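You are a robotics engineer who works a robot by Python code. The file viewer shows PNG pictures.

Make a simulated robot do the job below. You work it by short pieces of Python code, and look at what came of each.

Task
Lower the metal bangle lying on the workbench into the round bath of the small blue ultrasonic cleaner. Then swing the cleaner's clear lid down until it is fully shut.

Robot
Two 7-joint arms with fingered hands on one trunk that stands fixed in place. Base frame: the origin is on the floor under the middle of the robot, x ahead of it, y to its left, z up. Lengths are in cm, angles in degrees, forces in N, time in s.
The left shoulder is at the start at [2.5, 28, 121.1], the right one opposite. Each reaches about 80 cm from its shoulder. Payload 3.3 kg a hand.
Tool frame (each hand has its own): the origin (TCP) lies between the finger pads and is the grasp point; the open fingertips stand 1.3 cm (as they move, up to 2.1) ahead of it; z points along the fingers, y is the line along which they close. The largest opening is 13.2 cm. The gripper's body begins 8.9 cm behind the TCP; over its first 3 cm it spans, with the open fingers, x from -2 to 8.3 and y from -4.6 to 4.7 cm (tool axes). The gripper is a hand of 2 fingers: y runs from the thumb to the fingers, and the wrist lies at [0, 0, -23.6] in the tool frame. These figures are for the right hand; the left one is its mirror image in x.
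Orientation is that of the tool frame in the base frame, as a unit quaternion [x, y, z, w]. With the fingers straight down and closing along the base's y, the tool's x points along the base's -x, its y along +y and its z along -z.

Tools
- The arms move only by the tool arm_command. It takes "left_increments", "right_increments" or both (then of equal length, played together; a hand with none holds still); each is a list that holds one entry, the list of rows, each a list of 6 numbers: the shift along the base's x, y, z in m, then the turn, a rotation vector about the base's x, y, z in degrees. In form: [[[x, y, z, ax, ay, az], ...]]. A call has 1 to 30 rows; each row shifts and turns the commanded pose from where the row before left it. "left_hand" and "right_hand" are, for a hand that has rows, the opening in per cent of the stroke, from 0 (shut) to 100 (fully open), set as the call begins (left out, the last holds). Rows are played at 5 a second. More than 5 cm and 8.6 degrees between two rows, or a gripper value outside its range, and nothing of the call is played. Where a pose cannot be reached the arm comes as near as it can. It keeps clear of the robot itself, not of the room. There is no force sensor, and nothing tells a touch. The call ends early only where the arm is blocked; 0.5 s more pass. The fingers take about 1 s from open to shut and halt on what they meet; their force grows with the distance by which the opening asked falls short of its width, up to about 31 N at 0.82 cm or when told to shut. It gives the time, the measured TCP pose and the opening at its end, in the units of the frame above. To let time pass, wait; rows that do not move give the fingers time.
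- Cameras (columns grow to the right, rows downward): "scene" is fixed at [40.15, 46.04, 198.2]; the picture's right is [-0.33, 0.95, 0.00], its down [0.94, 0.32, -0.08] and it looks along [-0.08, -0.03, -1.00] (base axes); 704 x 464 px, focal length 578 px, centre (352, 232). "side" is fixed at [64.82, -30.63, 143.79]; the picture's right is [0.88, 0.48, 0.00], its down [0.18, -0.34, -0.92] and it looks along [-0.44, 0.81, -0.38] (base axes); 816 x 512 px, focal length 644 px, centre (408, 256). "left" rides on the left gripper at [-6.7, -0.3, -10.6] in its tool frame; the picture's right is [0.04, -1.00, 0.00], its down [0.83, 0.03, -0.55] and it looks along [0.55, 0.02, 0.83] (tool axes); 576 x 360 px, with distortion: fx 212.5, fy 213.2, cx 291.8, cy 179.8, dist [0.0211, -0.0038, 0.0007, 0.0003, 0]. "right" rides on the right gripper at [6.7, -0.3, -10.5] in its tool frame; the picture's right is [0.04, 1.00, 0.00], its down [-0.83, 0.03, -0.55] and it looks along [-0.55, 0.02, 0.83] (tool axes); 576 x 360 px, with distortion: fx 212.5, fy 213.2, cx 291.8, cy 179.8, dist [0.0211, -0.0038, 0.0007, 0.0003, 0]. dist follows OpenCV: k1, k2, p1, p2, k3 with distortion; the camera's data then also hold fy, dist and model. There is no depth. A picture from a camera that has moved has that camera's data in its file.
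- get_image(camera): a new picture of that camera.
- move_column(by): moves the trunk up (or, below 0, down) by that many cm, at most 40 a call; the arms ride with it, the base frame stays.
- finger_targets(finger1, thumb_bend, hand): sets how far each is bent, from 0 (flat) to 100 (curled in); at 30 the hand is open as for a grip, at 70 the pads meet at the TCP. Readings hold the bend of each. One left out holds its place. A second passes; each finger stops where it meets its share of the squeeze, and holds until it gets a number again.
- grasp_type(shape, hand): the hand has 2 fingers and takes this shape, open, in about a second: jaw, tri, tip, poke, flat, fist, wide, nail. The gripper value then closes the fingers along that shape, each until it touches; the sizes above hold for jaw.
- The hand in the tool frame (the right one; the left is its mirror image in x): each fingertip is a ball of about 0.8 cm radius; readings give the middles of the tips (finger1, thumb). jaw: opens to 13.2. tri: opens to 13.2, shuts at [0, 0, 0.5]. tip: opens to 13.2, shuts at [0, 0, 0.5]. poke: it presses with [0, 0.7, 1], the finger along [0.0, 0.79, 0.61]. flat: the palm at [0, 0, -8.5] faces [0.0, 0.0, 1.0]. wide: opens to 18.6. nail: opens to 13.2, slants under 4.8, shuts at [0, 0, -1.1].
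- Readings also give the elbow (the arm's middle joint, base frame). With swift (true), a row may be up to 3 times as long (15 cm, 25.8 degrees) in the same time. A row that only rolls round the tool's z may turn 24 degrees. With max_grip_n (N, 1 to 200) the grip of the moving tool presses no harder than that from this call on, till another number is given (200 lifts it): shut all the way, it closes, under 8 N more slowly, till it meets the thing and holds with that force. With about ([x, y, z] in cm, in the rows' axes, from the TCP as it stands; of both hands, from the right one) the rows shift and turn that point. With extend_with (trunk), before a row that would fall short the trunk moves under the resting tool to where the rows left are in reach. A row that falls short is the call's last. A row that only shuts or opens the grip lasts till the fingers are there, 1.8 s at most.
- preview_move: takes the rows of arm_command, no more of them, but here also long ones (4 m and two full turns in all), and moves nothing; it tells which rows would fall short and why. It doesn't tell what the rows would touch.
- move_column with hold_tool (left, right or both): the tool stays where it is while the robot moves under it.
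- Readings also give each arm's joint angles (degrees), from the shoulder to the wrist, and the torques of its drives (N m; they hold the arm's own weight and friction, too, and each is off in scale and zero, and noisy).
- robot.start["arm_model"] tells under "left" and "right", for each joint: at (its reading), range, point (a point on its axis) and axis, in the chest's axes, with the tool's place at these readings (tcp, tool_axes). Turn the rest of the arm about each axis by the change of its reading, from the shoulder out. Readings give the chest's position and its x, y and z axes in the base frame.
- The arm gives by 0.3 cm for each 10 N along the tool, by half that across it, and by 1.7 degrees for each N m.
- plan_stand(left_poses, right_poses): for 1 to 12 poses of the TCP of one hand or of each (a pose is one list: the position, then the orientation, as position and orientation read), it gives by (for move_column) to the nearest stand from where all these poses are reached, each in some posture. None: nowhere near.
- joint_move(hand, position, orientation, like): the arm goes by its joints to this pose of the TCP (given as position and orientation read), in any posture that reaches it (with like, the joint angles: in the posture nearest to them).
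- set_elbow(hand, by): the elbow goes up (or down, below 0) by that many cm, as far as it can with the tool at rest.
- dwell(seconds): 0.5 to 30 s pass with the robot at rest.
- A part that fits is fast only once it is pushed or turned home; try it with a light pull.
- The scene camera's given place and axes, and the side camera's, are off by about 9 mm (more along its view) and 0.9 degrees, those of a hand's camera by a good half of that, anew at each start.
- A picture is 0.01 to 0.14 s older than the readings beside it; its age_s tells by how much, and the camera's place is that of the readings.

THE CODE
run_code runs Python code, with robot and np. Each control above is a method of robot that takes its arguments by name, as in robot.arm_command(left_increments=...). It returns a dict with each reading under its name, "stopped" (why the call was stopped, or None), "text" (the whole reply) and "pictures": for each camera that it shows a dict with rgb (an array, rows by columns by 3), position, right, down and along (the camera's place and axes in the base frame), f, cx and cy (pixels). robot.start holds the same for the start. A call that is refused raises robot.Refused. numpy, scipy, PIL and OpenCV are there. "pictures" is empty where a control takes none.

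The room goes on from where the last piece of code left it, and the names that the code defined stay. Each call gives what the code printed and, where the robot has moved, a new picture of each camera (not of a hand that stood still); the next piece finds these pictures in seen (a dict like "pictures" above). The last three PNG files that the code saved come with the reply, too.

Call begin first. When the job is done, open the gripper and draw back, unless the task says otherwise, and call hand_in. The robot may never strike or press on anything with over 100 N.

Request:
begin()

```text
The code runs in /workdir/runs/start0.
time_s: 0.0
left_position: [31.78, 38.75, 122.66]
left_orientation: [0.0, 1.0, 0.0, -0.001]
left_gripper_width: 13.21
left_shape: jaw
left_bend: [30.0, 30.0]
left_fingertips: [[-0.02, 7.38, 0.49], [-0.02, -7.5, 0.48]]
left_joint angles: [160.3, -10.6, 120.2, 90.7, 83.8, 66.5, -64.2]
left_joint torques: [8.02, -1.43, -1.8, -3.49, 0.01, -0.02, 0.02]
left_elbow: [14.08, 25.14, 147.41]
right_position: [27.97, 4.27, 127.15]
right_orientation: [-0.001, 1.0, 0.0, -0.001]
right_gripper_width: 13.19
right_shape: jaw
right_bend: [30.0, 30.0]
right_fingertips: [[0.03, 7.45, 0.5], [0.05, -7.4, 0.52]]
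right_joint angles: [154.0, -17.9, -131.1, 51.9, 54.1, 101.9, -165.8]
right_joint torques: [8.27, 6.36, 1.19, -3.72, 0.09, -0.07, 0.13]
right_elbow: [16.66, -16.95, 144.13]
trunk travel left (down, up): [-49.2, 26.9]
chest position: [0.77, 0.19, 121.02]
chest axes: [[0.9997, 0.0002, -0.0244], [-0.0002, 1.0, -0.0015], [0.0244, 0.0015, 0.9997]]
at 0 s; pictures: scene, right, left, side
```

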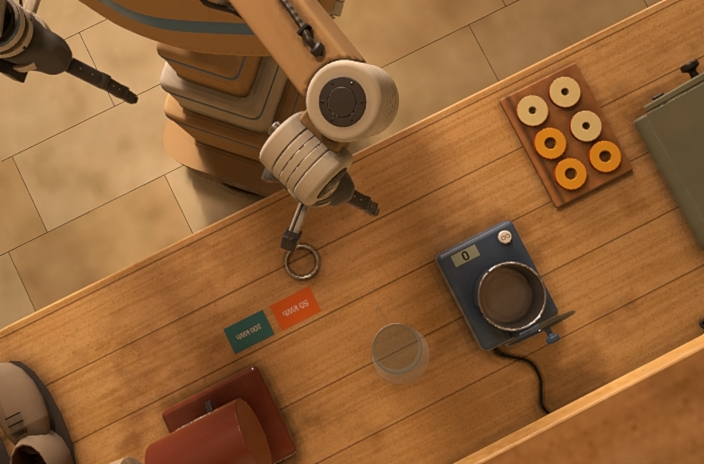

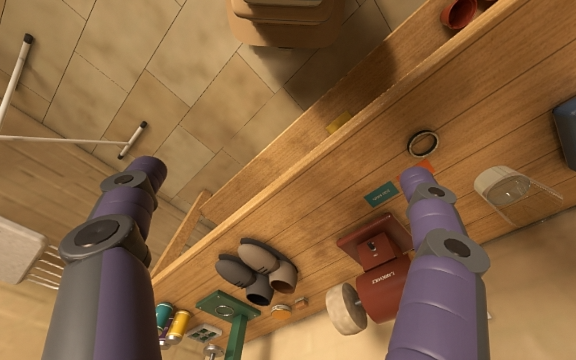

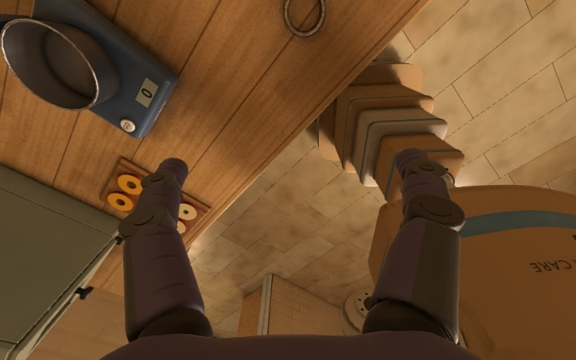

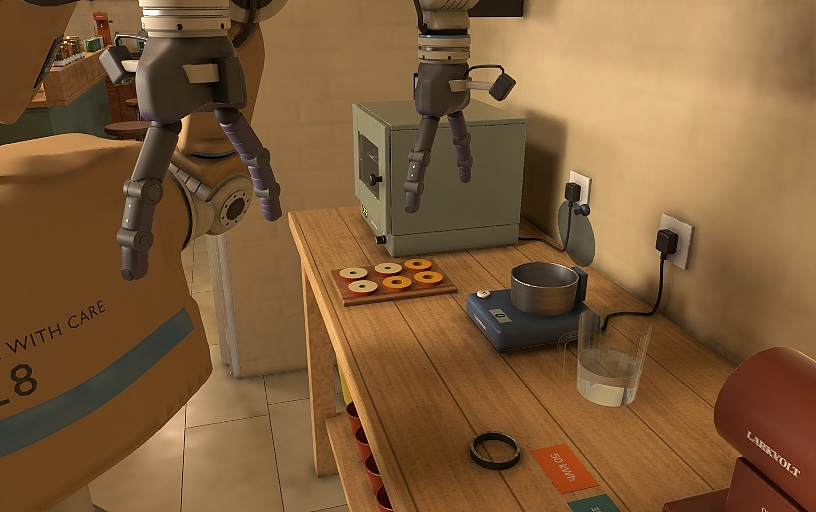

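```python
import numpy as np, cv2
from PIL import Image
from scipy.spatial.transform import Rotation as R
S=robot.start
print(S.keys())
for k,v in S['pictures'].items():
    print(k,{a:(b if a!='rgb' else b.shape) for a,b in v.items()})
print(S['arm_model'])
def crop(p,x0,y0,x1,y1,s,name):
    im=Image.fromarray(p['rgb'][y0:y1,x0:x1]).resize(((x1-x0)*s,(y1-y0)*s),Image.BICUBIC)
    im.save(name)
P=S['pictures']
crop(P['scene'],400,190,620,410,4,'a.png')
crop(P['side'],440,160,700,420,4,'b.png')
crop(P['left'],0,0,360,180,3,'c.png')
```

```text
dict_keys(['stopped', 'text', 'time_s', 'left_position', 'left_orientation', 'left_gripper_width', 'left_shape', 'left_bend', 'left_fingertips', 'left_joint angles', 'left_joint torques', 'left_elbow', 'right_position', 'right_orientation', 'right_gripper_width', 'right_shape', 'right_bend', 'right_fingertips', 'right_joint angles', 'right_joint torques', 'right_elbow', 'trunk travel left (down, up)', 'chest position', 'chest axes', 'pictures', 'arm_model'])
scene {'position': array([ 40.15,  46.04, 198.2 ]), 'right': array([-0.326 ,  0.9454,  0.    ]), 'down': array([ 0.942 ,  0.3248, -0.0849]), 'along': array([-0.0802, -0.0277, -0.9964]), 'f': 578.4, 'cx': 352.0, 'cy': 232.0, 'age_s': 0.024, 'rgb': (464, 704, 3)}
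right {'position': array([ 21.67,   3.95, 137.65]), 'right': array([-0.0425,  0.999 , -0.0015]), 'down': array([0.8337, 0.0364, 0.551 ]), 'along': array([ 0.5505,  0.0222, -0.8345]), 'f': 212.5, 'cx': 291.8, 'cy': 179.8, 'fy': 213.2, 'dist': array([ 0.0211, -0.0038,  0.0007,  0.0003,  0.    ]), 'model': 'radial', 'age_s': 0.038, 'rgb': (360, 576, 3)}
left {'position': array([ 38.43,  38.37, 133.31]), 'right': array([-3.990e-02, -9.992e-01,  9.000e-04]), 'down': array([-0.8321,  0.0337,  0.5536]), 'along': array([-0.5532,  0.0214, -0.8328]), 'f': 212.5, 'cx': 291.8, 'cy': 179.8, 'fy': 213.2, 'dist': array([ 0.0211, -0.0038,  0.0007,  0.0003,  0.    ]), 'model': 'radial', 'age_s': 0.034, 'rgb': (360, 576, 3)}
side {'position': array([ 64.82, -30.63, 143.79]), 'right': array([0.8775, 0.4795, 0.    ]), 'down': array([ 0.1834, -0.3356, -0.924 ]), 'along': array([-0.443 ,  0.8108, -0.3825]), 'f': 644.0, 'cx': 408.0, 'cy': 256.0, 'age_s': 0.02, 'rgb': (512, 816, 3)}
{'left': {'at': [160.34, -10.63, 120.22, 90.71, 83.77, 66.53, -64.16], 'range': [[-66.0, 170.0], [-23.0, 147.0], [-147.0, 147.0], [2.0, 144.0], [-84.0, 84.0], [-115.0, 115.0], [-172.0, 172.0]], 'point': [[1.66, 21.24, 0.12], [1.66, 27.85, 0.13], [4.52, 26.22, 8.22], [12.7, 24.84, 27.06], [24.01, 41.21, 29.12], [29.93, 38.38, 26.45], [30.07, 38.39, 20.95]], 'axis': [[0.0, -1.0, -0.0015], [-0.9427, -0.0005, 0.3337], [-0.328, 0.1858, -0.9262], [-0.7836, 0.4941, 0.3766], [-0.3345, 0.1753, -0.926], [0.4354, 0.9001, 0.0131], [-0.0261, -0.0019, 0.9997]], 'slides': [False, False, False, False, False, False, False], 'tcp': [30.55, 38.43, 2.83], 'tool_axes': [[-0.9997, -0.0002, -0.0261], [-0.0003, 1.0, 0.0019], [0.0261, 0.0019, -0.9997]]}, 'right': {'at': [153.96, -17.92, -131.06, 51.93, 54.14, 101.9, -165.8], 'range': [[-66.0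, 170.0], [-23.0, 147.0], [-147.0, 147.0], [2.0, 144.0], [-84.0, 84.0], [-115.0, 115.0], [-172.0, 172.0]], 'point': [[1.66, -21.59, 0.06], [1.66, -28.2, 0.05], [5.29, -25.52, 7.53], [15.14, -17.24, 23.59], [27.91, -2.88, 29.11], [26.18, 3.83, 30.54], [26.32, 3.84, 25.04]], 'axis': [[0.0, -1.0, -0.0015], [0.8997, 0.0007, -0.4365], [0.4154, 0.3064, 0.8565], [-0.7666, 0.6247, 0.1483], [0.0251, -0.2017, 0.9791], [-0.9691, -0.2455, -0.0257], [0.0261, 0.0018, -0.9997]], 'slides': [False, False, False, False, False, False, False], 'tcp': [26.79, 3.88, 6.91], 'tool_axes': [[-0.9997, -0.0002, -0.0261], [-0.0002, 1.0, 0.0018], [0.0261, 0.0018, -0.9997]]}}
at 0 s; pictures: a.png, b.png, c.png
```

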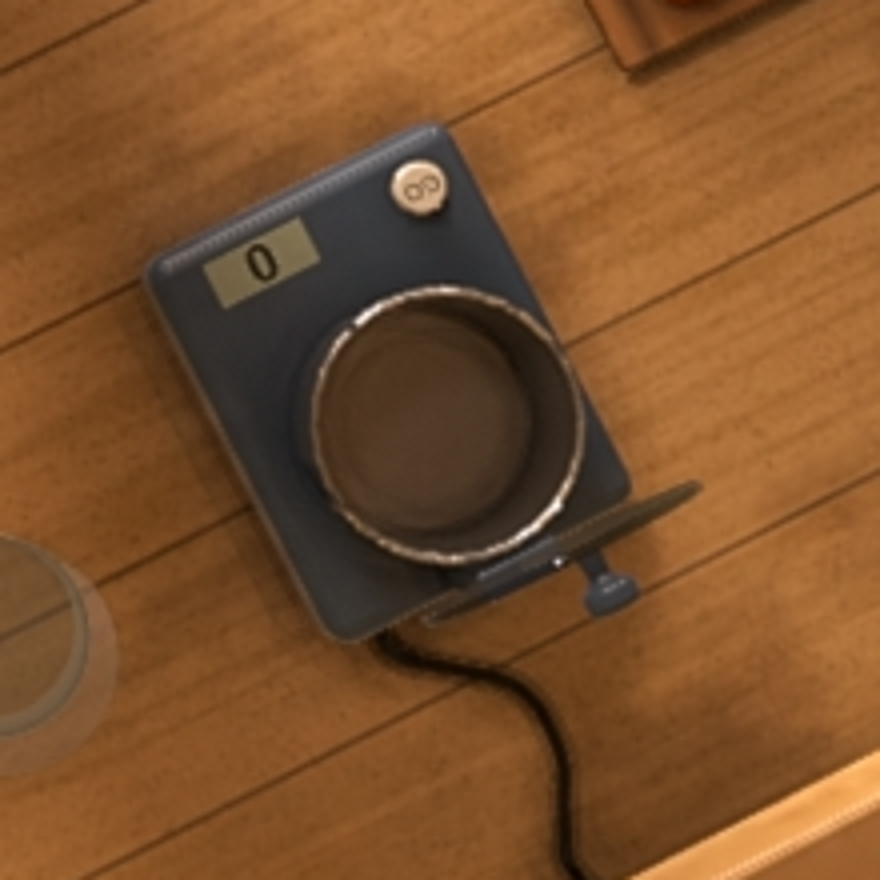

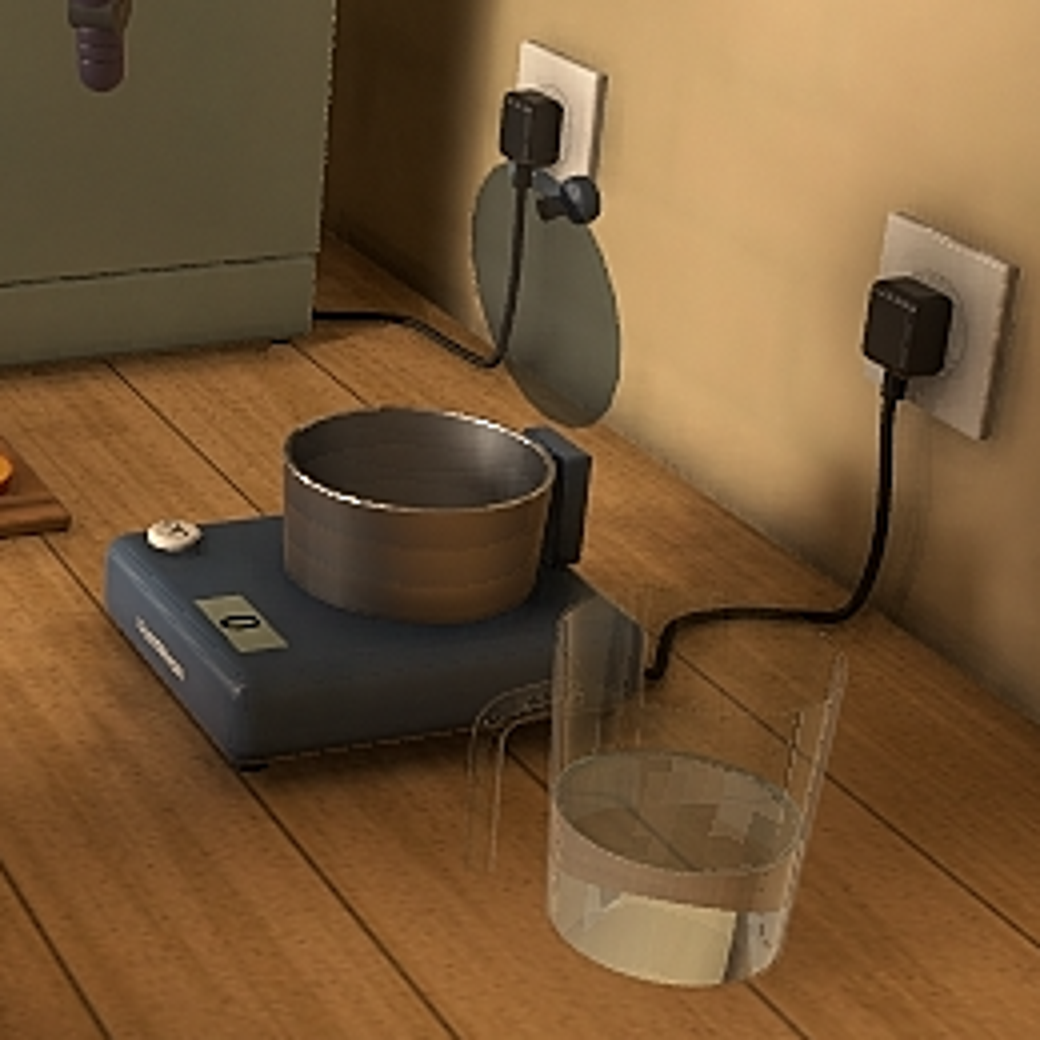

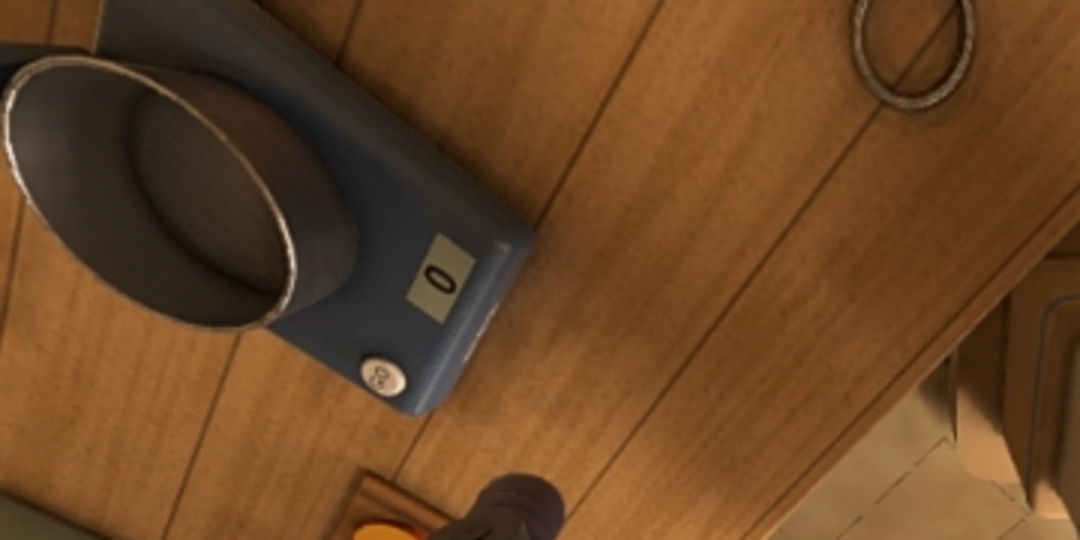

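```python
def ray(p,u,v):
    if 'dist' in p:
        K=np.array([[p['f'],0,p['cx']],[0,p['fy'],p['cy']],[0,0,1]])
        x,y=cv2.undistortPoints(np.array([[[u,v]]],float),K,np.array(p['dist'],float))[0,0]
    else:
        x,y=(u-p['cx'])/p['f'],(v-p['cy'])/p['f']
    d=np.array(p['right'])*x+np.array(p['down'])*y+np.array(p['along'])
    return np.array(p['position'],float),d/np.linalg.norm(d)
def proj(p,X):
    X=np.atleast_2d(np.array(X,float))-np.array(p['position'])
    c=np.stack([X@p['right'],X@p['down'],X@p['along']],1)
    if 'dist' in p:
        K=np.array([[p['f'],0,p['cx']],[0,p['fy'],p['cy']],[0,0,1]])
        return cv2.projectPoints(c,np.zeros(3),np.zeros(3),K,np.array(p['dist'],float))[0][:,0]
    return np.stack([c[:,0]/c[:,2]*p['f']+p['cx'],c[:,1]/c[:,2]*p['f']+p['cy']],1)
def tri(obs):
    A=np.zeros((3,3));b=np.zeros(3);rs=[]
    for p,u,v in obs:
        o,d=ray(p,u,v);M=np.eye(3)-np.outer(d,d);A+=M;b+=M@o;rs.append((o,M))
    X=np.linalg.solve(A,b)
    return X.round(2),[round(float(np.linalg.norm(M@(X-o))),2) for o,M in rs]
def onz(p,u,v,z):
    o,d=ray(p,u,v);return o+d*(z-o[2])/d[2]
sc,sd,lf,rt=P['scene'],P['side'],P['left'],P['right']
print('bangle',tri([(sc,302,261.5),(sd,495,448),(rt,423,143),(lf,304,12)]))
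print('bangle',tri([(sc,302,261.5),(sd,495,448)]))
print('button',tri([(sc,505,237),(sd,483.5,293.5),(lf,127.5,125.5)]))
print('zero',tri([(sc,465.5,256),(sd,500,316),(lf,146.5,93)]))
print('bath rim c',tri([(sc,512,296),(sd,545,274.5),(lf,50,64)]))
print('knob',tri([(sc,552.5,338.5),(sd,585,210)]))
print('donut',tri([(sc,570.5,173.5),(sd,397,282),(lf,129.5,185)]))
crop(P['scene'],270,230,340,300,10,'a.png')
crop(P['side'],455,415,535,485,10,'b.png')
```

```text
bangle (array([41.22, 36.14, 88.24]), [1.53, 1.0, 1.07, 0.53])
bangle (array([40.62, 36.02, 87.03]), [0.96, 0.96])
button (array([24.61, 70.73, 91.85]), [1.5, 0.83, 0.83])
zero (array([30.22, 64.99, 91.15]), [1.46, 0.73, 0.86])
bath rim c (array([35.22, 73.64, 96.9 ]), [1.78, 0.7, 1.24])
knob (array([ 39.45,  78.42, 107.92]), [1.1, 1.1])
donut (array([ 5.47, 80.2 , 86.14]), [0.88, 3.44, 3.21])
at 0 s; pictures: a.png, b.png
```

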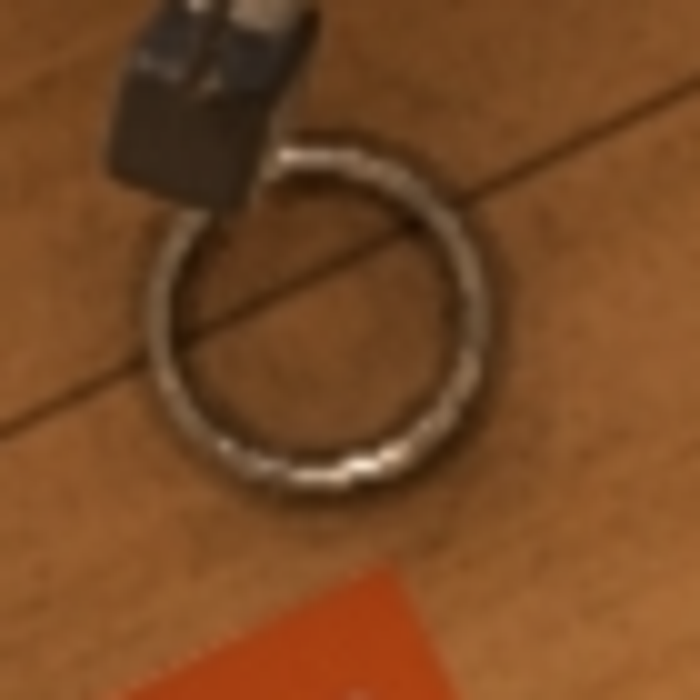

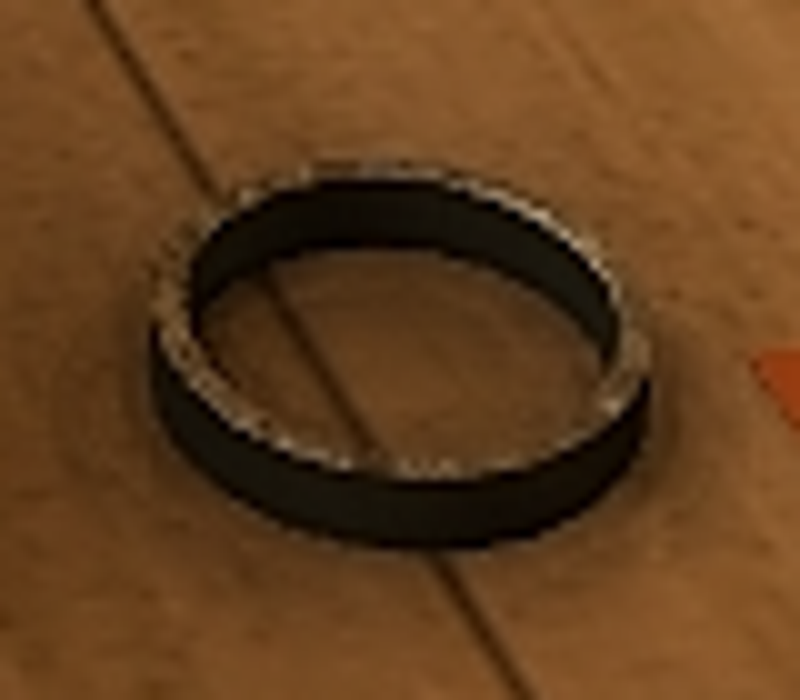

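```python
e0=onz(sc,0,329,87);e1=onz(sc,672,0,87);print(e0,e1)
a=(e1-e0);a/=np.linalg.norm(a);n=np.array([a[1],-a[0],0]);print(a,n,np.degrees(np.arctan2(n[1],n[0])))
print('cleaner corners',[onz(sc,u,v,91.3).round(1) for u,v in [(435,256),(511,219),(559,314),(485,351)]])
print('jug',onz(sc,398,348,91))
st=dict(S)
def Rdown(az):
    # tool x toward azimuth az, z down
    c,s=np.cos(np.radians(az)),np.sin(np.radians(az))
    x=np.array([c,s,0]);z=np.array([0,0,-1.]);return R.from_matrix(np.stack([x,np.cross(z,x),z],1))
def cur(h='left'):
    return np.array(st[h+'_position'],float),R.from_quat(st[h+'_orientation'])
def rows_to(p0,r0,p1,r1,step=3.0,astep=6.0,nmin=1):
    d=(np.array(p1,float)-p0);rv=(r1*r0.inv()).as_rotvec(degrees=True)
    N=int(max(nmin,np.ceil(np.linalg.norm(d)/step),np.ceil(np.linalg.norm(rv)/astep)))
    return [list(map(float,np.r_[d/100/N,rv/N]))]*N
def prev(way,h='left'):
    p,r=cur(h);rows=[]
    for p1,r1 in way:
        rows+=rows_to(p,r,p1,r1,12,25);p,r=np.array(p1,float),r1
    o=robot.preview_move(**{h+'_increments':[rows]});print(o['text'])
for az in (45,135,-45,225):
    print('AZ',az)
    way=[([41,36,108],Rdown(az)),([41,36,88],Rdown(az)),([41,36,108],Rdown(az)),([35,73,108],Rdown(az)),([35,73,93],Rdown(az))]
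    try: prev(way)
    except Exception as e: print(e)
```

```text
[ 70.53714943 -14.31964136  87.        ] [-33.61794941  88.22343209  87.        ]
[-0.71259979  0.70157077  0.        ] [0.70157077 0.71259979 0.        ] 45.44683694073603
cleaner corners [array([30.8, 59. , 91.3]), array([19.6, 70.2, 91.3]), array([33.4, 83.9, 91.3]), array([44.2, 73.1, 91.3])]
jug [48.90797386 57.95366172 91.        ]
AZ 45
left hand would fall short: row 5, 6, 7, 8, 9, 10, 11, 12, 13, 14, 15, 16 (row 5: joint 5, 7 at its end (1 is at the shoulder); short by 0.9 cm and 7.0 degrees; another posture of the arm reaches the last pose; with extend_with the robot looks for a place from which the rows are in reach)
left fingertips at the last pose, as now bent (base frame): [[40.1, 67.7, 92.8], [29.5, 78.2, 92.8]]
AZ 135
left hand would fall short: row 10, 11, 12 (row 10: joint 3, 7 at its end (1 is at the shoulder); short by 1.3 cm and 0.0 degrees; another posture of the arm reaches the last pose; with extend_with the robot looks for a place from which the rows are in reach)
left fingertips at the last pose, as now bent (base frame): [[40.1, 78.1, 92.8], [29.5, 67.6, 92.8]]
AZ -45
left hand would fall short: row 14, 15, 16 (row 14: joint 3 at its end (1 is at the shoulder); short by 1.8 cm and 0.0 degrees; another posture of the arm reaches the last pose; with extend_with the robot looks for a place from which the rows are in reach)
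left fingertips at the last pose, as now bent (base frame): [[29.6, 67.7, 92.8], [40.1, 78.2, 92.8]]
AZ 225
left hand would fall short: row 10, 11, 12 (row 10: joint 3 at its end (1 is at the shoulder); short by 1.7 cm and 0.0 degrees; another posture of the arm reaches the last pose; with extend_with the robot looks for a place from which the rows are in reach)
left fingertips at the last pose, as now bent (base frame): [[29.6, 78.1, 92.8], [40.1, 67.6, 92.8]]
at 0 s; pictures: scene, side
```

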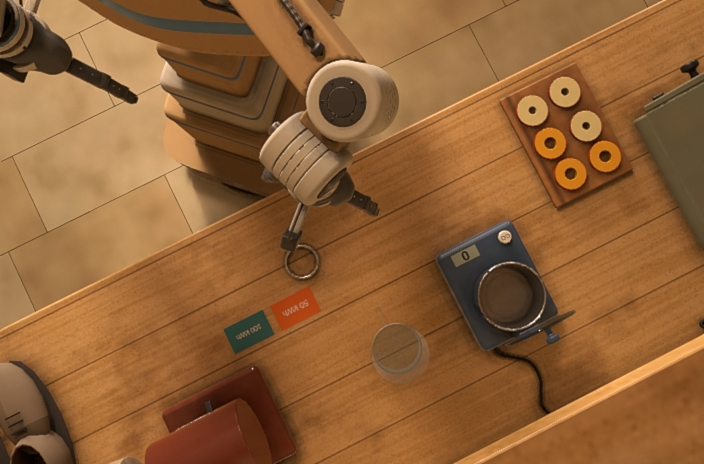

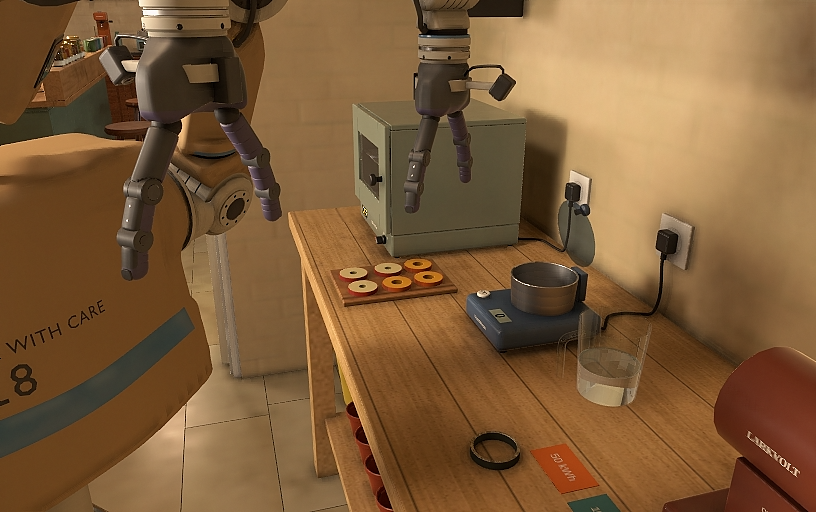

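```python
from scipy.optimize import least_squares
AM=S['arm_model']['left']
at=np.array(AM['at']);rng=np.array(AM['range']);pts=np.array(AM['point']);axs=np.array(AM['axis']);axs/=np.linalg.norm(axs,axis=1)[:,None]
CH=np.array(S['chest axes']).T; CP=np.array(S['chest position'])
T0=np.array(AM['tool_axes']).T
def fk(q,dz=0,full=False):
    Rm=np.eye(3);t=np.zeros(3);J=[]
    for i in range(7):
        J.append(Rm@pts[i]+t)
        Ri=R.from_rotvec(axs[i]*np.radians(q[i]-at[i])).as_matrix()
        t=Rm@(pts[i]-Ri@pts[i])+t;Rm=Rm@Ri
    p=CH@(Rm@np.array(AM['tcp'])+t)+CP+[0,0,dz];Ro=CH@Rm@T0
    if full: return p,Ro,np.array([CH@j+CP+[0,0,dz] for j in J])
    return p,Ro
print(fk(at))
mid=rng.mean(1);half=(rng[:,1]-rng[:,0])/2
def ik(p,r,q0,dz=0,w=0.3):
    Rt=r.as_matrix()
    def f(q):
        pp,Ro=fk(q,dz)
        return np.r_[pp-p,R.from_matrix(Ro@Rt.T).as_rotvec()*30,w*((q-mid)/half)**3]
    s=least_squares(f,np.clip(q0,rng[:,0]+1,rng[:,1]-1),bounds=(rng[:,0],rng[:,1]),max_nfev=60)
    return s.x,np.linalg.norm(s.fun[:6])
rs=np.random.RandomState(0)
import time;t=time.time()
for dz in (0,15,25):
  for p in ([41,36,88],[35,73,93]):
    sols=[]
    for k in range(8):
        q,e=ik(np.array(p,float),Rdown(45),rs.uniform(rng[:,0],rng[:,1]),dz)
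        if e<0.1 and not any(np.abs(q-s).max()<15 for s in sols): sols.append(q)
    for q in sols: print(dz,p,q.round(0),'elbow',fk(q,dz,True)[2][3].round(0),'margin',np.min(np.minimum(q-rng[:,0],rng[:,1]-q)).round(0))
print(time.time()-t)
```

```text
(array([ 31.372201,  38.630355, 123.046086]), array([[-1.00003689e+00, -4.53550000e-04,  1.69911000e-03],
       [-4.39090000e-04,  1.00000279e+00,  4.05670000e-04],
       [-1.69919000e-03,  4.06750000e-04, -1.00003978e+00]]))
0 [41, 36, 88] [114. -14. 136.  96.  47.  18. 145.] elbow [ 30.  23. 130.] margin 9.0
0 [35, 73, 93] [ 64.  52.  25.  24. -17. -98. -85.] elbow [ 19.  52. 116.] margin 17.0
15 [41, 36, 88] [ 88. -10. 135.  76.  44.   7. 155.] elbow [ 31.  25. 132.] margin 12.0
15 [41, 36, 88] [  21.    5.    5.   80.   19. -100.  -70.] elbow [ 15.  31. 110.] margin 15.0
15 [41, 36, 88] [  74.   39. -105.   71.  -62.   -5.   78.] elbow [ 26.  44. 128.] margin 22.0
25 [41, 36, 88] [ 55.  26. -86.  37. -56.  -9.  52.] elbow [ 25.  38. 130.] margin 28.0
25 [41, 36, 88] [ 69.  -2. 137.  47.  39.  11. 165.] elbow [ 29.  29. 133.] margin 7.0
6.037489652633667
at 0 s; pictures: none, as the robot has not moved
```

```python
def chain(q,way,dz,show=True):
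    out=[]
    for p,r in way:
        q,e=ik(np.array(p,float),r,q,dz)
        out.append((q,e))
        if show: print('  ',p,q.round(0),'e',round(e,2),'elbow',fk(q,dz,True)[2][3].round(0),'m',np.min(np.minimum(q-rng[:,0],rng[:,1]-q)).round(0))
    return out
way=[([41,36,88],Rdown(45)),([41,36,110],Rdown(45)),([33,55,110],Rdown(45)),([35,73,110],Rdown(45)),([35,73,93],Rdown(45))]
for dz,q in [(15,[74,39,-105,71,-62,-5,78]),(10,[74,39,-105,71,-62,-5,78]),(5,[74,39,-105,71,-62,-5,78]),(15,[21,5,5,80,19,-100,-70]),(20,[55,26,-86,37,-56,-9,52])]:
    print(dz);chain(np.array(q,float),way,dz)
```

```text
15
   [41, 36, 88] [  74.   39. -105.   71.  -62.   -5.   78.] e 0.0 elbow [ 26.  44. 128.] m 22.0
   [41, 36, 110] [ 120.   42. -128.   96.  -70.   19.   95.] e 0.0 elbow [ 24.  46. 146.] m 14.0
   [33, 55, 110] [ 131.   70. -134.   88.  -84.   13.   58.] e 0.01 elbow [ 13.  55. 142.] m 0.0
   [35, 73, 110] [ 105.   54. -147.   20.  -75.   44.   15.] e 3.33 elbow [ 21.  51. 138.] m 0.0
   [35, 73, 93] [  65.   49. -147.    6.  -24.   62.   57.] e 2.6 elbow [ 20.  49. 125.] m 0.0
10
   [41, 36, 88] [  85.   42. -111.   81.  -64.   -1.   85.] e 0.0 elbow [ 26.  45. 127.] m 20.0
   [41, 36, 110] [ 129.   39. -132.   96.  -72.   27.   95.] e 0.0 elbow [ 22.  45. 144.] m 12.0
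   [33, 55, 110] [ 144.   64. -147.   87.  -84.   21.   58.] e 0.51 elbow [ 13.  54. 141.] m 0.0
   [35, 73, 110] [ 115.   54. -147.   21.  -83.   38.   10.] e 4.12 elbow [ 20.  51. 136.] m 0.0
   [35, 73, 93] [  77.   51. -147.   11.  -43.   59.   40.] e 2.34 elbow [ 21.  50. 124.] m 0.0
5
   [41, 36, 88] [  96.   43. -117.   88.  -66.    4.   90.] e 0.0 elbow [ 25.  46. 127.] m 18.0
   [41, 36, 110] [ 137.   36. -136.   93.  -73.   35.   93.] e 0.0 elbow [ 21.  43. 143.] m 11.0
   [33, 55, 110] [ 145.   59. -147.   84.  -84.   25.   58.] e 3.57 elbow [ 14.  52. 138.] m 0.0
   [35, 73, 110] [ 125.   56. -147.   29.  -84.   31.   13.] e 5.7 elbow [ 18.  51. 134.] m 0.0
   [35, 73, 93] [  90.   53. -147.   16.  -59.   53.   27.] e 2.57 elbow [ 21.  50. 123.] m 0.0
15
   [41, 36, 88] [  21.    5.    5.   80.   19. -100.  -70.] e 0.0 elbow [ 15.  31. 110.] m 15.0
   [41, 36, 110] [  31.    6.   10.   94.   -0. -115.  -57.] e 10.89 elbow [ 19.  32. 112.] m 0.0
   [33, 55, 110] [  31.   24.   35.   85.   -0. -115.  -86.] e 10.1 elbow [ 17.  41. 115.] m 0.0
   [35, 73, 110] [  67.   53.   24.   24.  -21. -101.  -81.] e 0.0 elbow [ 18.  52. 132.] m 14.0
   [35, 73, 93] [ 52.  47.  31.  12.  -0. -74. -99.] e 2.04 elbow [ 19.  50. 126.] m 10.0
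20
   [41, 36, 88] [ 64.  34. -96.  58. -59.  -8.  68.] e 0.0 elbow [ 25.  42. 129.] m 25.0
   [41, 36, 110] [ 110.   43. -124.   94.  -69.   12.   94.] e 0.0 elbow [ 25.  46. 147.] m 15.0
   [33, 55, 110] [ 115.   73. -124.   87.  -79.    7.   58.] e 0.01 elbow [ 13.  55. 144.] m 5.0
   [35, 73, 110] [  94.   53. -147.   18.  -64.   50.   23.] e 2.74 elbow [ 21.  50. 140.] m 0.0
   [35, 73, 93] [  59.   49. -147.    8.  -12.   56.   69.] e 3.71 elbow [ 18.  49. 128.] m 0.0
at 0 s; pictures: none, as the robot has not moved
```

```python
def upd(o):
    global st
    for k,v in o.items():
        if k!='pictures': st[k]=v
    return o
def rectify(p,h,s=25):
    pos,r=cur(h)
    ys=np.arange(-9,9,1/s);zs=np.arange(-14,3,1/s)
    Y,Z=np.meshgrid(ys,zs)
    X=r.apply(np.stack([0*Y.ravel(),Y.ravel(),Z.ravel()],1))+pos
    uv=proj(p,X).astype(np.float32)
    im=cv2.remap(p['rgb'],uv[:,0].reshape(Y.shape),uv[:,1].reshape(Y.shape),cv2.INTER_CUBIC)
    im=np.ascontiguousarray((255*(im/255.)**0.7).astype(np.uint8))
    for y in range(-8,9,2): cv2.line(im,(int((y+9)*s),0),(int((y+9)*s),im.shape[0]),(0,255,0) if y else (255,0,0),1)
    for z in range(-14,3,2): cv2.line(im,(0,int((z+14)*s)),(im.shape[1],int((z+14)*s)),(0,255,0) if z else (255,0,0),1)
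    return im
def getim(c):
    o=robot.get_image(camera=c);return o['pictures'][c]
Z6=[0.0]*6
ims=[]
# turn the right hand so its finger plane faces the side camera
p,r=cur('right')
rows=rows_to(p,r,p,R.from_euler('z',-40,degrees=True)*r)
print(robot.preview_move(right_increments=[rows])['text'])
rows2=rows_to(p,r,p,R.from_euler('z',40,degrees=True)*r)
print(robot.preview_move(right_increments=[rows2])['text'])
for g in (51,4):
    o=upd(robot.arm_command(right_increments=[[Z6]],right_hand=g));print(o['right_gripper_width'],o['right_fingertips'],o['right_bend'])
    ims.append(rectify(getim('side'),'right'))
o=upd(robot.grasp_type(shape='nail',hand='right'))
for g in (51,4):
    o=upd(robot.arm_command(right_increments=[[Z6]],right_hand=g));print(o['right_gripper_width'],o['right_fingertips'],o['right_bend'])
    ims.append(rectify(getim('side'),'right'))
Image.fromarray(np.vstack([np.hstack(ims[:2]),np.hstack(ims[2:])])).save('a.png')
```

```text
every row is in reach
right fingertips at the last pose, as now bent (base frame): [[32.7, 9.8, 126.7], [23.2, -1.6, 126.7]]
right hand would fall short: row 3, 4, 5, 6, 7 (row 3: the arm would meet the robot's body; short by 0.0 cm and 5.0 degrees; another posture of the arm reaches the last pose; with extend_with the robot looks for a place from which the rows are in reach)
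right fingertips at the last pose, as now bent (base frame): [[23.2, 9.8, 126.7], [32.7, -1.6, 126.7]]
6.71 [[-0.1, 4.14, 0.46], [-0.02, -4.22, 0.63]] [50.0, 50.0]
0.6 [[0.05, 0.81, 0.39], [0.01, -1.16, 0.42]] [70.0, 68.0]
6.74 [[-0.04, 4.06, 0.25], [-0.04, -4.18, 0.18]] [51.0, 45.0]
0.47 [[-0.01, 0.98, -1.04], [-0.07, -1.16, -1.07]] [74.0, 59.0]
at 9 s; pictures: scene, right, side, a.png
```

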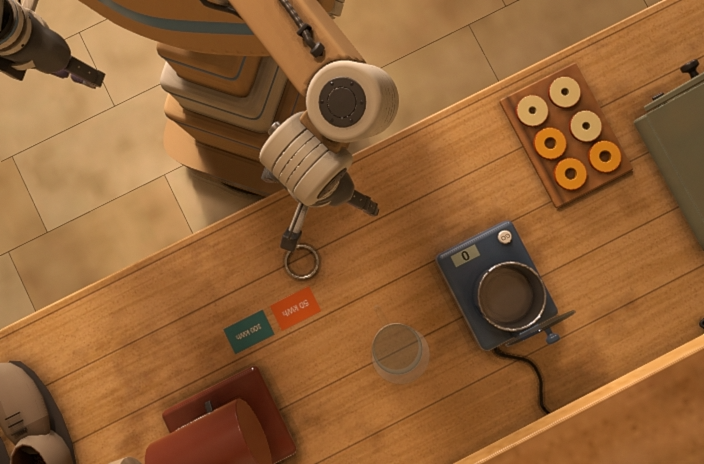

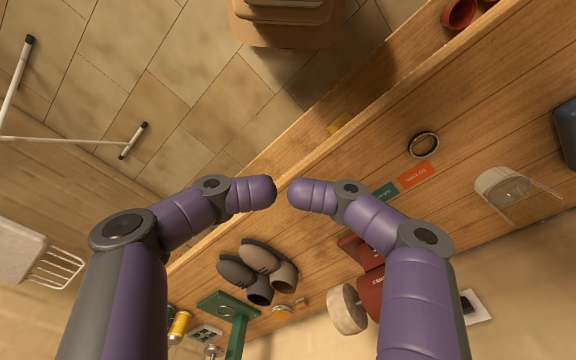

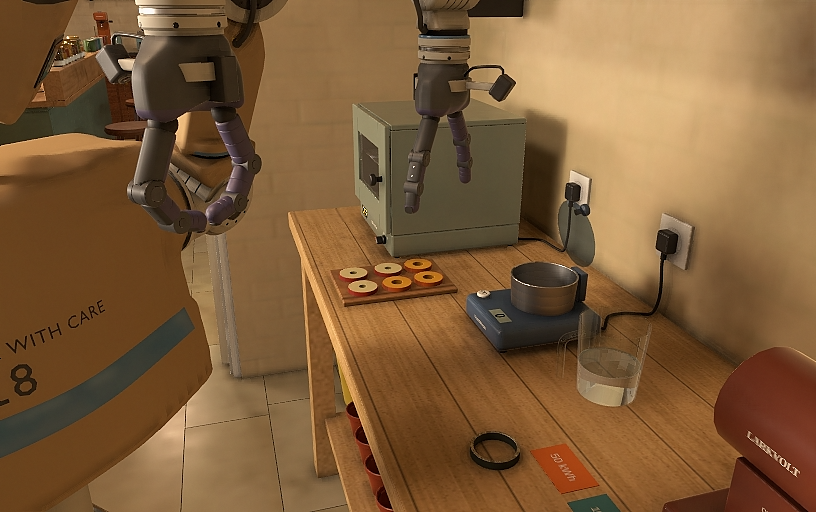

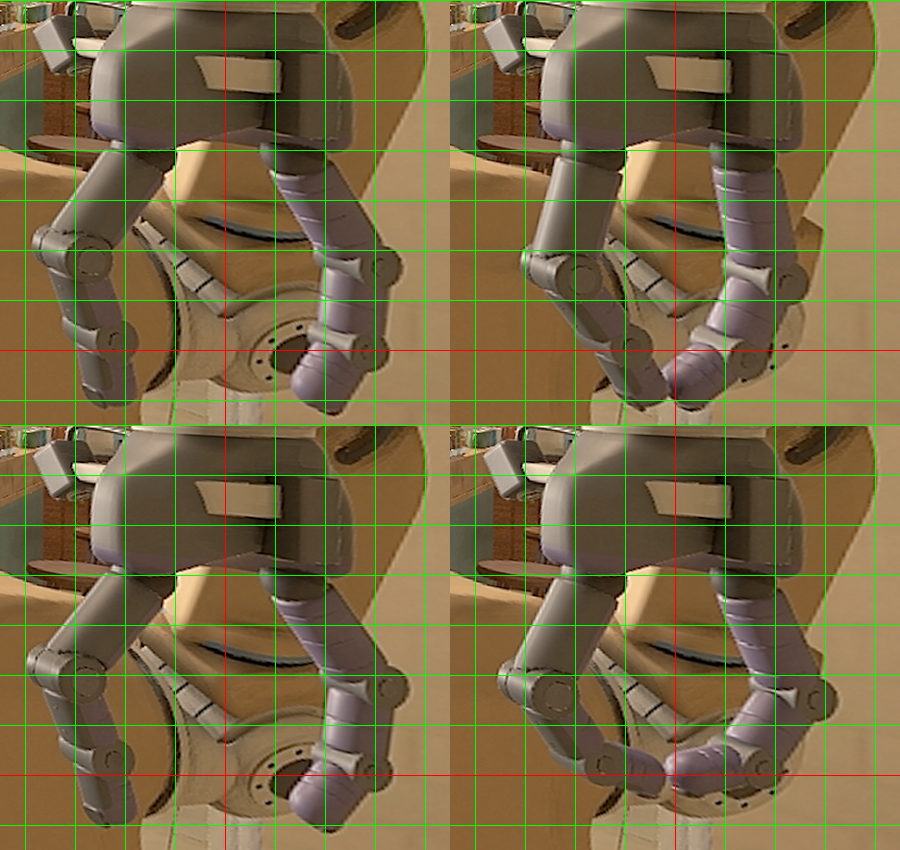

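```python
o=upd(robot.grasp_type(shape='jaw',hand='right'))
def Rlean(az,lean,laz=45):
    # hand with tool x toward az, then fingers tipped toward azimuth laz by lean
    ax=np.array([np.sin(np.radians(laz)),-np.cos(np.radians(laz)),0])
    return R.from_rotvec(ax*np.radians(lean))*Rdown(az)
print(Rlean(135,20).as_matrix().round(2))
def allsol(p,r,dz,N=12):
    sols=[]
    for k in range(N):
        q,e=ik(np.array(p,float),r,rs.uniform(rng[:,0],rng[:,1]),dz)
        if e<0.1 and not any(np.abs(q-s).max()<15 for s in sols): sols.append(q)
    for q in sols: print('  ',q.round(0),'elbow',fk(q,dz,True)[2][3].round(0),'margin',np.min(np.minimum(q-rng[:,0],rng[:,1]-q)).round(0))
    return sols
for dz in (0,15):
    for nm,p,r in [('placeA',[36,74.5,92],Rlean(135,20)),('placeB',[36,74.5,92],Rlean(-45,20)),('knob45',[39.5,78.4,108],Rlean(45,35)),('knob225',[39.5,78.4,108],Rlean(225,35))]:
        print(dz,nm);allsol(p,r,dz,10)
```

```text
[[-0.71  0.66  0.24]
 [ 0.71  0.66  0.24]
 [ 0.    0.34 -0.94]]
0 placeA
   [ 39.  40.  53.  62. -38. -97.  18.] elbow [ 16.  49. 106.] margin 18.0
   [-47. 113.   9.  61. -43.  19. 134.] elbow [ 13.  55. 127.] margin 19.0
   [ 50.  40.  29.  50.  65. -91. -68.] elbow [ 20.  48. 109.] margin 19.0
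   [ -59.  137.  -46.   64.   29.   24. -170.] elbow [ 21.  49. 129.] margin 2.0
   [  97.   37.  100.   49.   68.   -2. -132.] elbow [ 24.  48. 123.] margin 16.0
0 placeB
   [  42.   48.   50.   50.  -66.  -91. -135.] elbow [ 15.  51. 109.] margin 18.0
   [ 95.  76. -97.  48. -69.  -3. -73.] elbow [ 12.  56. 121.] margin 15.0
   [-44. 117.  -2.  63. -34.  23. -39.] elbow [ 14.  54. 128.] margin 22.0
   [ 46.  40.  30.  55.  58. -94. 120.] elbow [ 19.  48. 108.] margin 21.0
0 knob45
   [121.  74. -94.  44. -77. -19.   7.] elbow [ 12.  55. 126.] margin 7.0
   [-22. 120.  -1.  61. -47.  17.  40.] elbow [ 11.  53. 133.] margin 27.0
   [ 57.  47.  43.  63. -39. -98. -72.] elbow [ 19.  51. 113.] margin 17.0
0 knob225
   [ 57.  47.  25.  64.  36. -98.  50.] elbow [ 20.  50. 112.] margin 17.0
   [ 54.  45.  36.  68.   2. -98.  76.] elbow [ 19.  50. 111.] margin 17.0
   [125.  33. 102.  57.  56.  12. -57.] elbow [ 22.  46. 133.] margin 28.0
   [ 132.   73. -114.   46.  -74.  -11. -168.] elbow [ 11.  55. 127.] margin 4.0
   [ -22.  126.  -15.   64.  -34.   23. -129.] elbow [ 11.  52. 135.] margin 21.0
15 placeA
   [  68.   47.  127.   19.   51.    3. -121.] elbow [ 19.  51. 127.] margin 17.0
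   [ 42.  32.  56.  39.  28. -64. -46.] elbow [ 19.  46. 119.] margin 37.0
   [ 29.  49.  28.  32. -41. -55.  37.] elbow [ 13.  51. 121.] margin 30.0
   [ 28.  43.  40.  38. -30. -63.  21.] elbow [ 13.  49. 119.] margin 36.0
15 placeB
   [ 51.  34.  65.  30.  42. -53. 114.] elbow [ 21.  47. 122.] margin 28.0
   [ 62.  63. -93.  29. -44.  12. -69.] elbow [ 16.  53. 128.] margin 27.0
   [ 69.  47. 130.  21.  50.   5.  56.] elbow [ 19.  51. 127.] margin 17.0
   [  34.   54.   11.   25.  -47.  -44. -131.] elbow [ 14.  52. 124.] margin 23.0
15 knob45
   [ 32.  45.  47.  60. -44. -74. -60.] elbow [ 14.  50. 121.] margin 40.0
   [ 69.  81. -69.  56. -54. -13.  15.] elbow [ 10.  56. 134.] margin 30.0
   [-45. 112.   2.  64. -26.   7.  49.] elbow [ 12.  55. 142.] margin 21.0
15 knob225
   [ 35.  38.  51.  65. -21. -79.  95.] elbow [ 16.  48. 119.] margin 36.0
   [ 49.  32.  48.  60.  42. -75.  31.] elbow [ 21.  45. 122.] margin 40.0
   [ 89.  32.  95.  54.  58. -21. -36.] elbow [ 25.  46. 135.] margin 26.0
   [ -45.  116.   -8.   66.  -18.    9. -122.] elbow [ 13.  54. 143.] margin 21.0
at 10 s; pictures: scene, right, side
```

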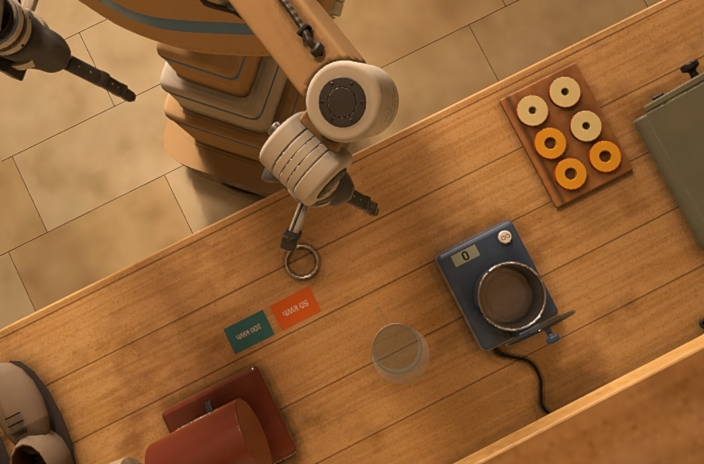

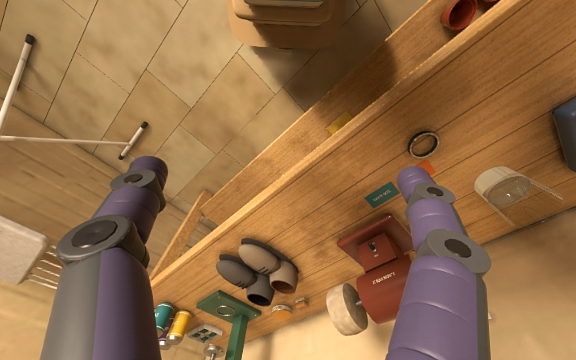

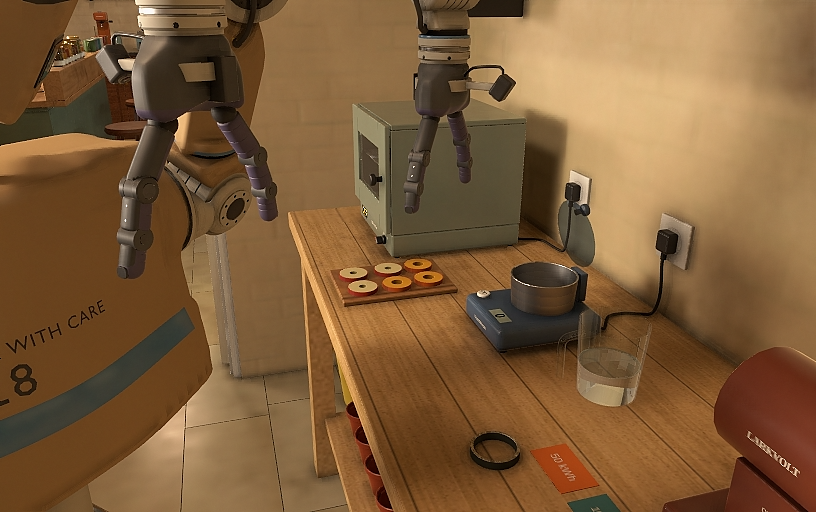

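```python
o=upd(robot.move_column(by=15));print(o['text'])
way=[([36,74.5,92],Rlean(135,20)),([36,74.5,104],Rlean(135,20)),([32,55,106],Rlean(135,20)),([43,38,104],Rlean(135,20)),([43,38,88],Rlean(135,20)),([43,38,88],Rlean(135,0)),([43,38,95],Rlean(135,0)),([38,45,120],Rlean(135,45)),([38,45,120],Rlean(90,45))]
_=chain(np.array([35,38,45,40,0,-63,-10.]),way,15)
```

```text
time_s: 12.2
left_position: [31.83, 38.76, 137.79]
left_orientation: [0.0, 1.0, 0.0, -0.001]
left_gripper_width: 13.21
left_shape: jaw
left_bend: [30.0, 30.0]
left_fingertips: [[-0.02, 7.38, 0.49], [-0.02, -7.5, 0.48]]
left_joint angles: [158.9, -10.0, 121.0, 89.7, 83.9, 66.6, -63.2]
left_joint torques: [7.99, -1.1, -1.89, -3.38, 0.06, -0.07, 0.02]
left_elbow: [14.03, 25.52, 162.94]
right_position: [27.95, 4.13, 142.14]
right_orientation: [-0.001, 1.0, -0.001, -0.001]
right_gripper_width: 13.2
right_shape: jaw
right_bend: [30.0, 30.0]
right_fingertips: [[0.05, 7.38, 0.43], [-0.08, -7.38, 0.49]]
right_joint angles: [151.8, -17.9, -130.5, 51.0, 55.3, 103.1, -164.5]
right_joint torques: [8.88, 6.78, 1.38, -4.08, 0.01, 0.0, 0.14]
right_elbow: [16.39, -17.13, 159.12]
trunk travel left (down, up): [-64.2, 11.9]
chest position: [0.43, 0.31, 136.0]
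chest axes: [[1.0, 0.0, -0.0052], [0.0, 1.0, -0.0015], [0.0052, 0.0015, 1.0]]
   [36, 74.5, 92] [ 28.  41.  43.  40. -26. -65.  15.] e 0.0 elbow [ 14.  49. 118.] m 38.0
   [36, 74.5, 104] [ 35.  42.  53.  58. -44. -90.  25.] e 0.0 elbow [ 15.  49. 120.] m 25.0
   [32, 55, 106] [  13.   12.   40.  120.   -0. -115.    4.] e 1.61 elbow [ 10.  36. 109.] m 0.0
   [43, 38, 104] [  21.   14.   -2.  111.    0. -115.   44.] e 0.92 elbow [ 15.  35. 110.] m 0.0
   [43, 38, 88] [ 13.  16.  -3.  89. -27. -86.  74.] e 0.0 elbow [ 11.  36. 109.] m 29.0
   [43, 38, 88] [ 27.   6.  21.  70. -33. -98.  57.] e 0.0 elbow [ 18.  32. 111.] m 17.0
   [43, 38, 95] [  27.    8.    7.   84.   12. -112.   24.] e 0.0 elbow [ 18.  33. 111.] m 3.0
   [38, 45, 120] [ 112.   65. -145.  144.   84. -115.   49.] e 3.16 elbow [ 16.  54. 139.] m 0.0
   [38, 45, 120] [ 112.   65. -145.  144.   84. -115.    4.] e 3.17 elbow [ 16.  54. 139.] m 0.0
at 12 s; pictures: scene, right, left, side
```

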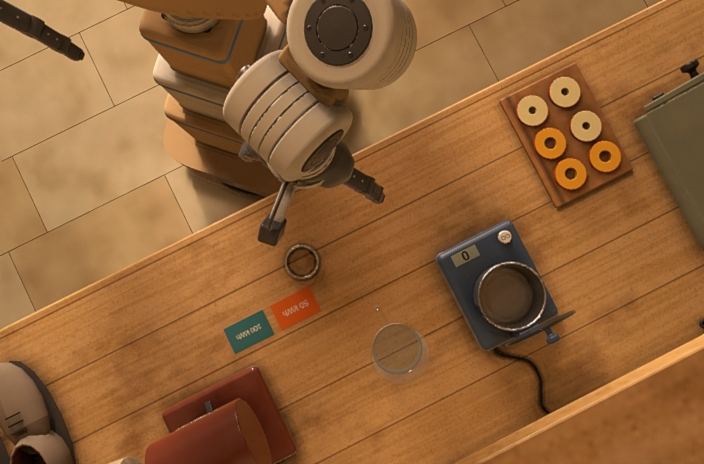

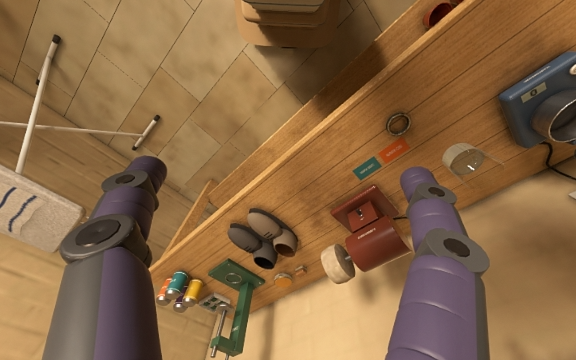

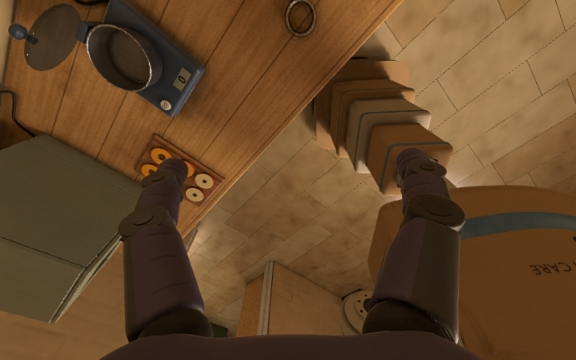

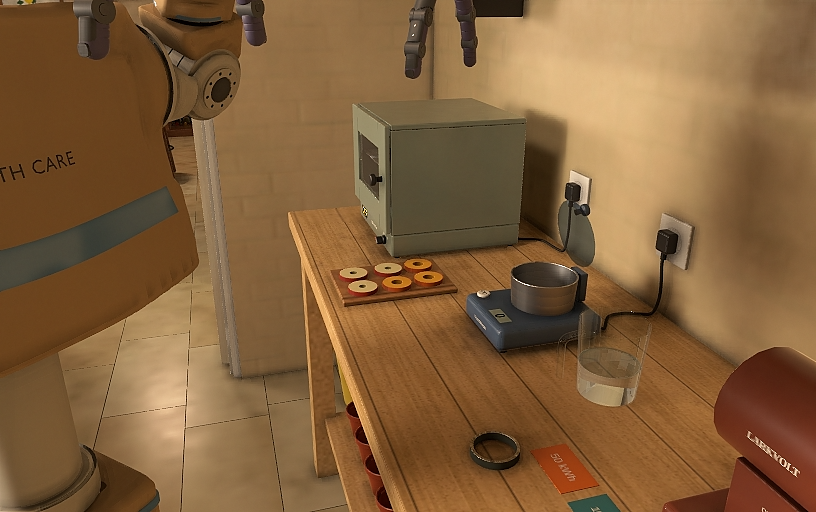

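```python
V=[dict(P),dict(seen)]
for u,v in [(455,464),(580,399),(704,335)]:
    print([(z,round(float(onz(sc,u,v,z)@n),1)) for z in (87,110,130,150,160)])
# wall foot from the side camera
for u,v in [(600,272),(690,335),(525,222)]:
    X=onz(sd,u,v,87);print(X.round(1),X@n)
print('front edge',e0@n)
Image.fromarray(seen['right']['rgb']).resize((1152,720),Image.BICUBIC).save('a.png')
Image.fromarray(seen['left']['rgb']).resize((1152,720),Image.BICUBIC).save('b.png')
q0=np.array(st['left_joint angles'])
for p,r in [([44,52,128],Rlean(135,55)),([40,58,125],Rlean(135,50)),([40,58,125],Rlean(90,50))]:
    q,e=ik(np.array(p,float),r,np.array([35,30,30,90,0,-90,0.]),15);print(p,q.round(0),e)
    for t in np.linspace(0,1,6):
        pp,Ro,J=fk(q0+(q-q0)*t,15,True);print('    ',pp.round(0),round(pp@n),J[3].round(0),J[5].round(0))
```

```text
[(87, 99.9), (110, 91.9), (130, 84.9), (150, 77.9), (160, 74.4)]
[(87, 99.9), (110, 91.8), (130, 84.8), (150, 77.8), (160, 74.3)]
[(87, 99.9), (110, 91.8), (130, 84.8), (150, 77.8), (160, 74.3)]
[ 40.1 101.8  87. ] 100.63488045807134
[60.7 81.6 87. ] 100.68553635042096
[ 14.9 125.2  87. ] 99.67169103902297
front edge 39.28262857770041
[44, 52, 128] [  34.   35.    5.  127.   -0. -115.   32.] 1.0630641203094076
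     [ 32.  39. 137.] 50 [ 15.  25. 162.] [ 32.  39. 161.]
     [ 35.  56. 126.] 64 [ 24.  30. 156.] [ 31.  52. 149.]
     [ 23.  78. 130.] 71 [ 29.  35. 145.] [ 23.  59. 144.]
     [ 22.  81. 152.] 73 [ 30.  39. 134.] [ 18.  58. 148.]
     [ 41.  65. 154.] 75 [ 25.  42. 124.] [ 23.  50. 150.]
     [ 44.  52. 128.] 69 [ 18.  45. 118.] [ 30.  39. 141.]
[40, 58, 125] [  29.   29.   25.  126.   -0. -115.   14.] 0.1964086931358881
     [ 32.  39. 137.] 50 [ 15.  25. 162.] [ 32.  39. 161.]
     [ 36.  53. 124.] 64 [ 25.  30. 155.] [ 33.  51. 147.]
     [ 27.  75. 124.] 72 [ 30.  34. 144.] [ 25.  58. 141.]
     [ 24.  82. 141.] 75 [ 30.  37. 133.] [ 19.  59. 142.]
     [ 37.  71. 145.] 77 [ 25.  40. 122.] [ 21.  54. 145.]
     [ 40.  58. 125.] 69 [ 17.  43. 115.] [ 27.  45. 140.]
[40, 58, 125] [  30.   29.   25.  126.   -0. -115.  -31.] 0.19683999636766125
     [ 32.  39. 137.] 50 [ 15.  25. 162.] [ 32.  39. 161.]
     [ 36.  53. 124.] 64 [ 25.  30. 155.] [ 33.  51. 147.]
     [ 27.  75. 124.] 72 [ 30.  34. 144.] [ 25.  58. 141.]
     [ 24.  82. 141.] 75 [ 30.  37. 133.] [ 19.  59. 142.]
     [ 37.  71. 145.] 77 [ 25.  40. 122.] [ 21.  54. 145.]
     [ 40.  58. 125.] 69 [ 17.  43. 115.] [ 27.  45. 140.]
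at 12 s; pictures: a.png, b.png
```

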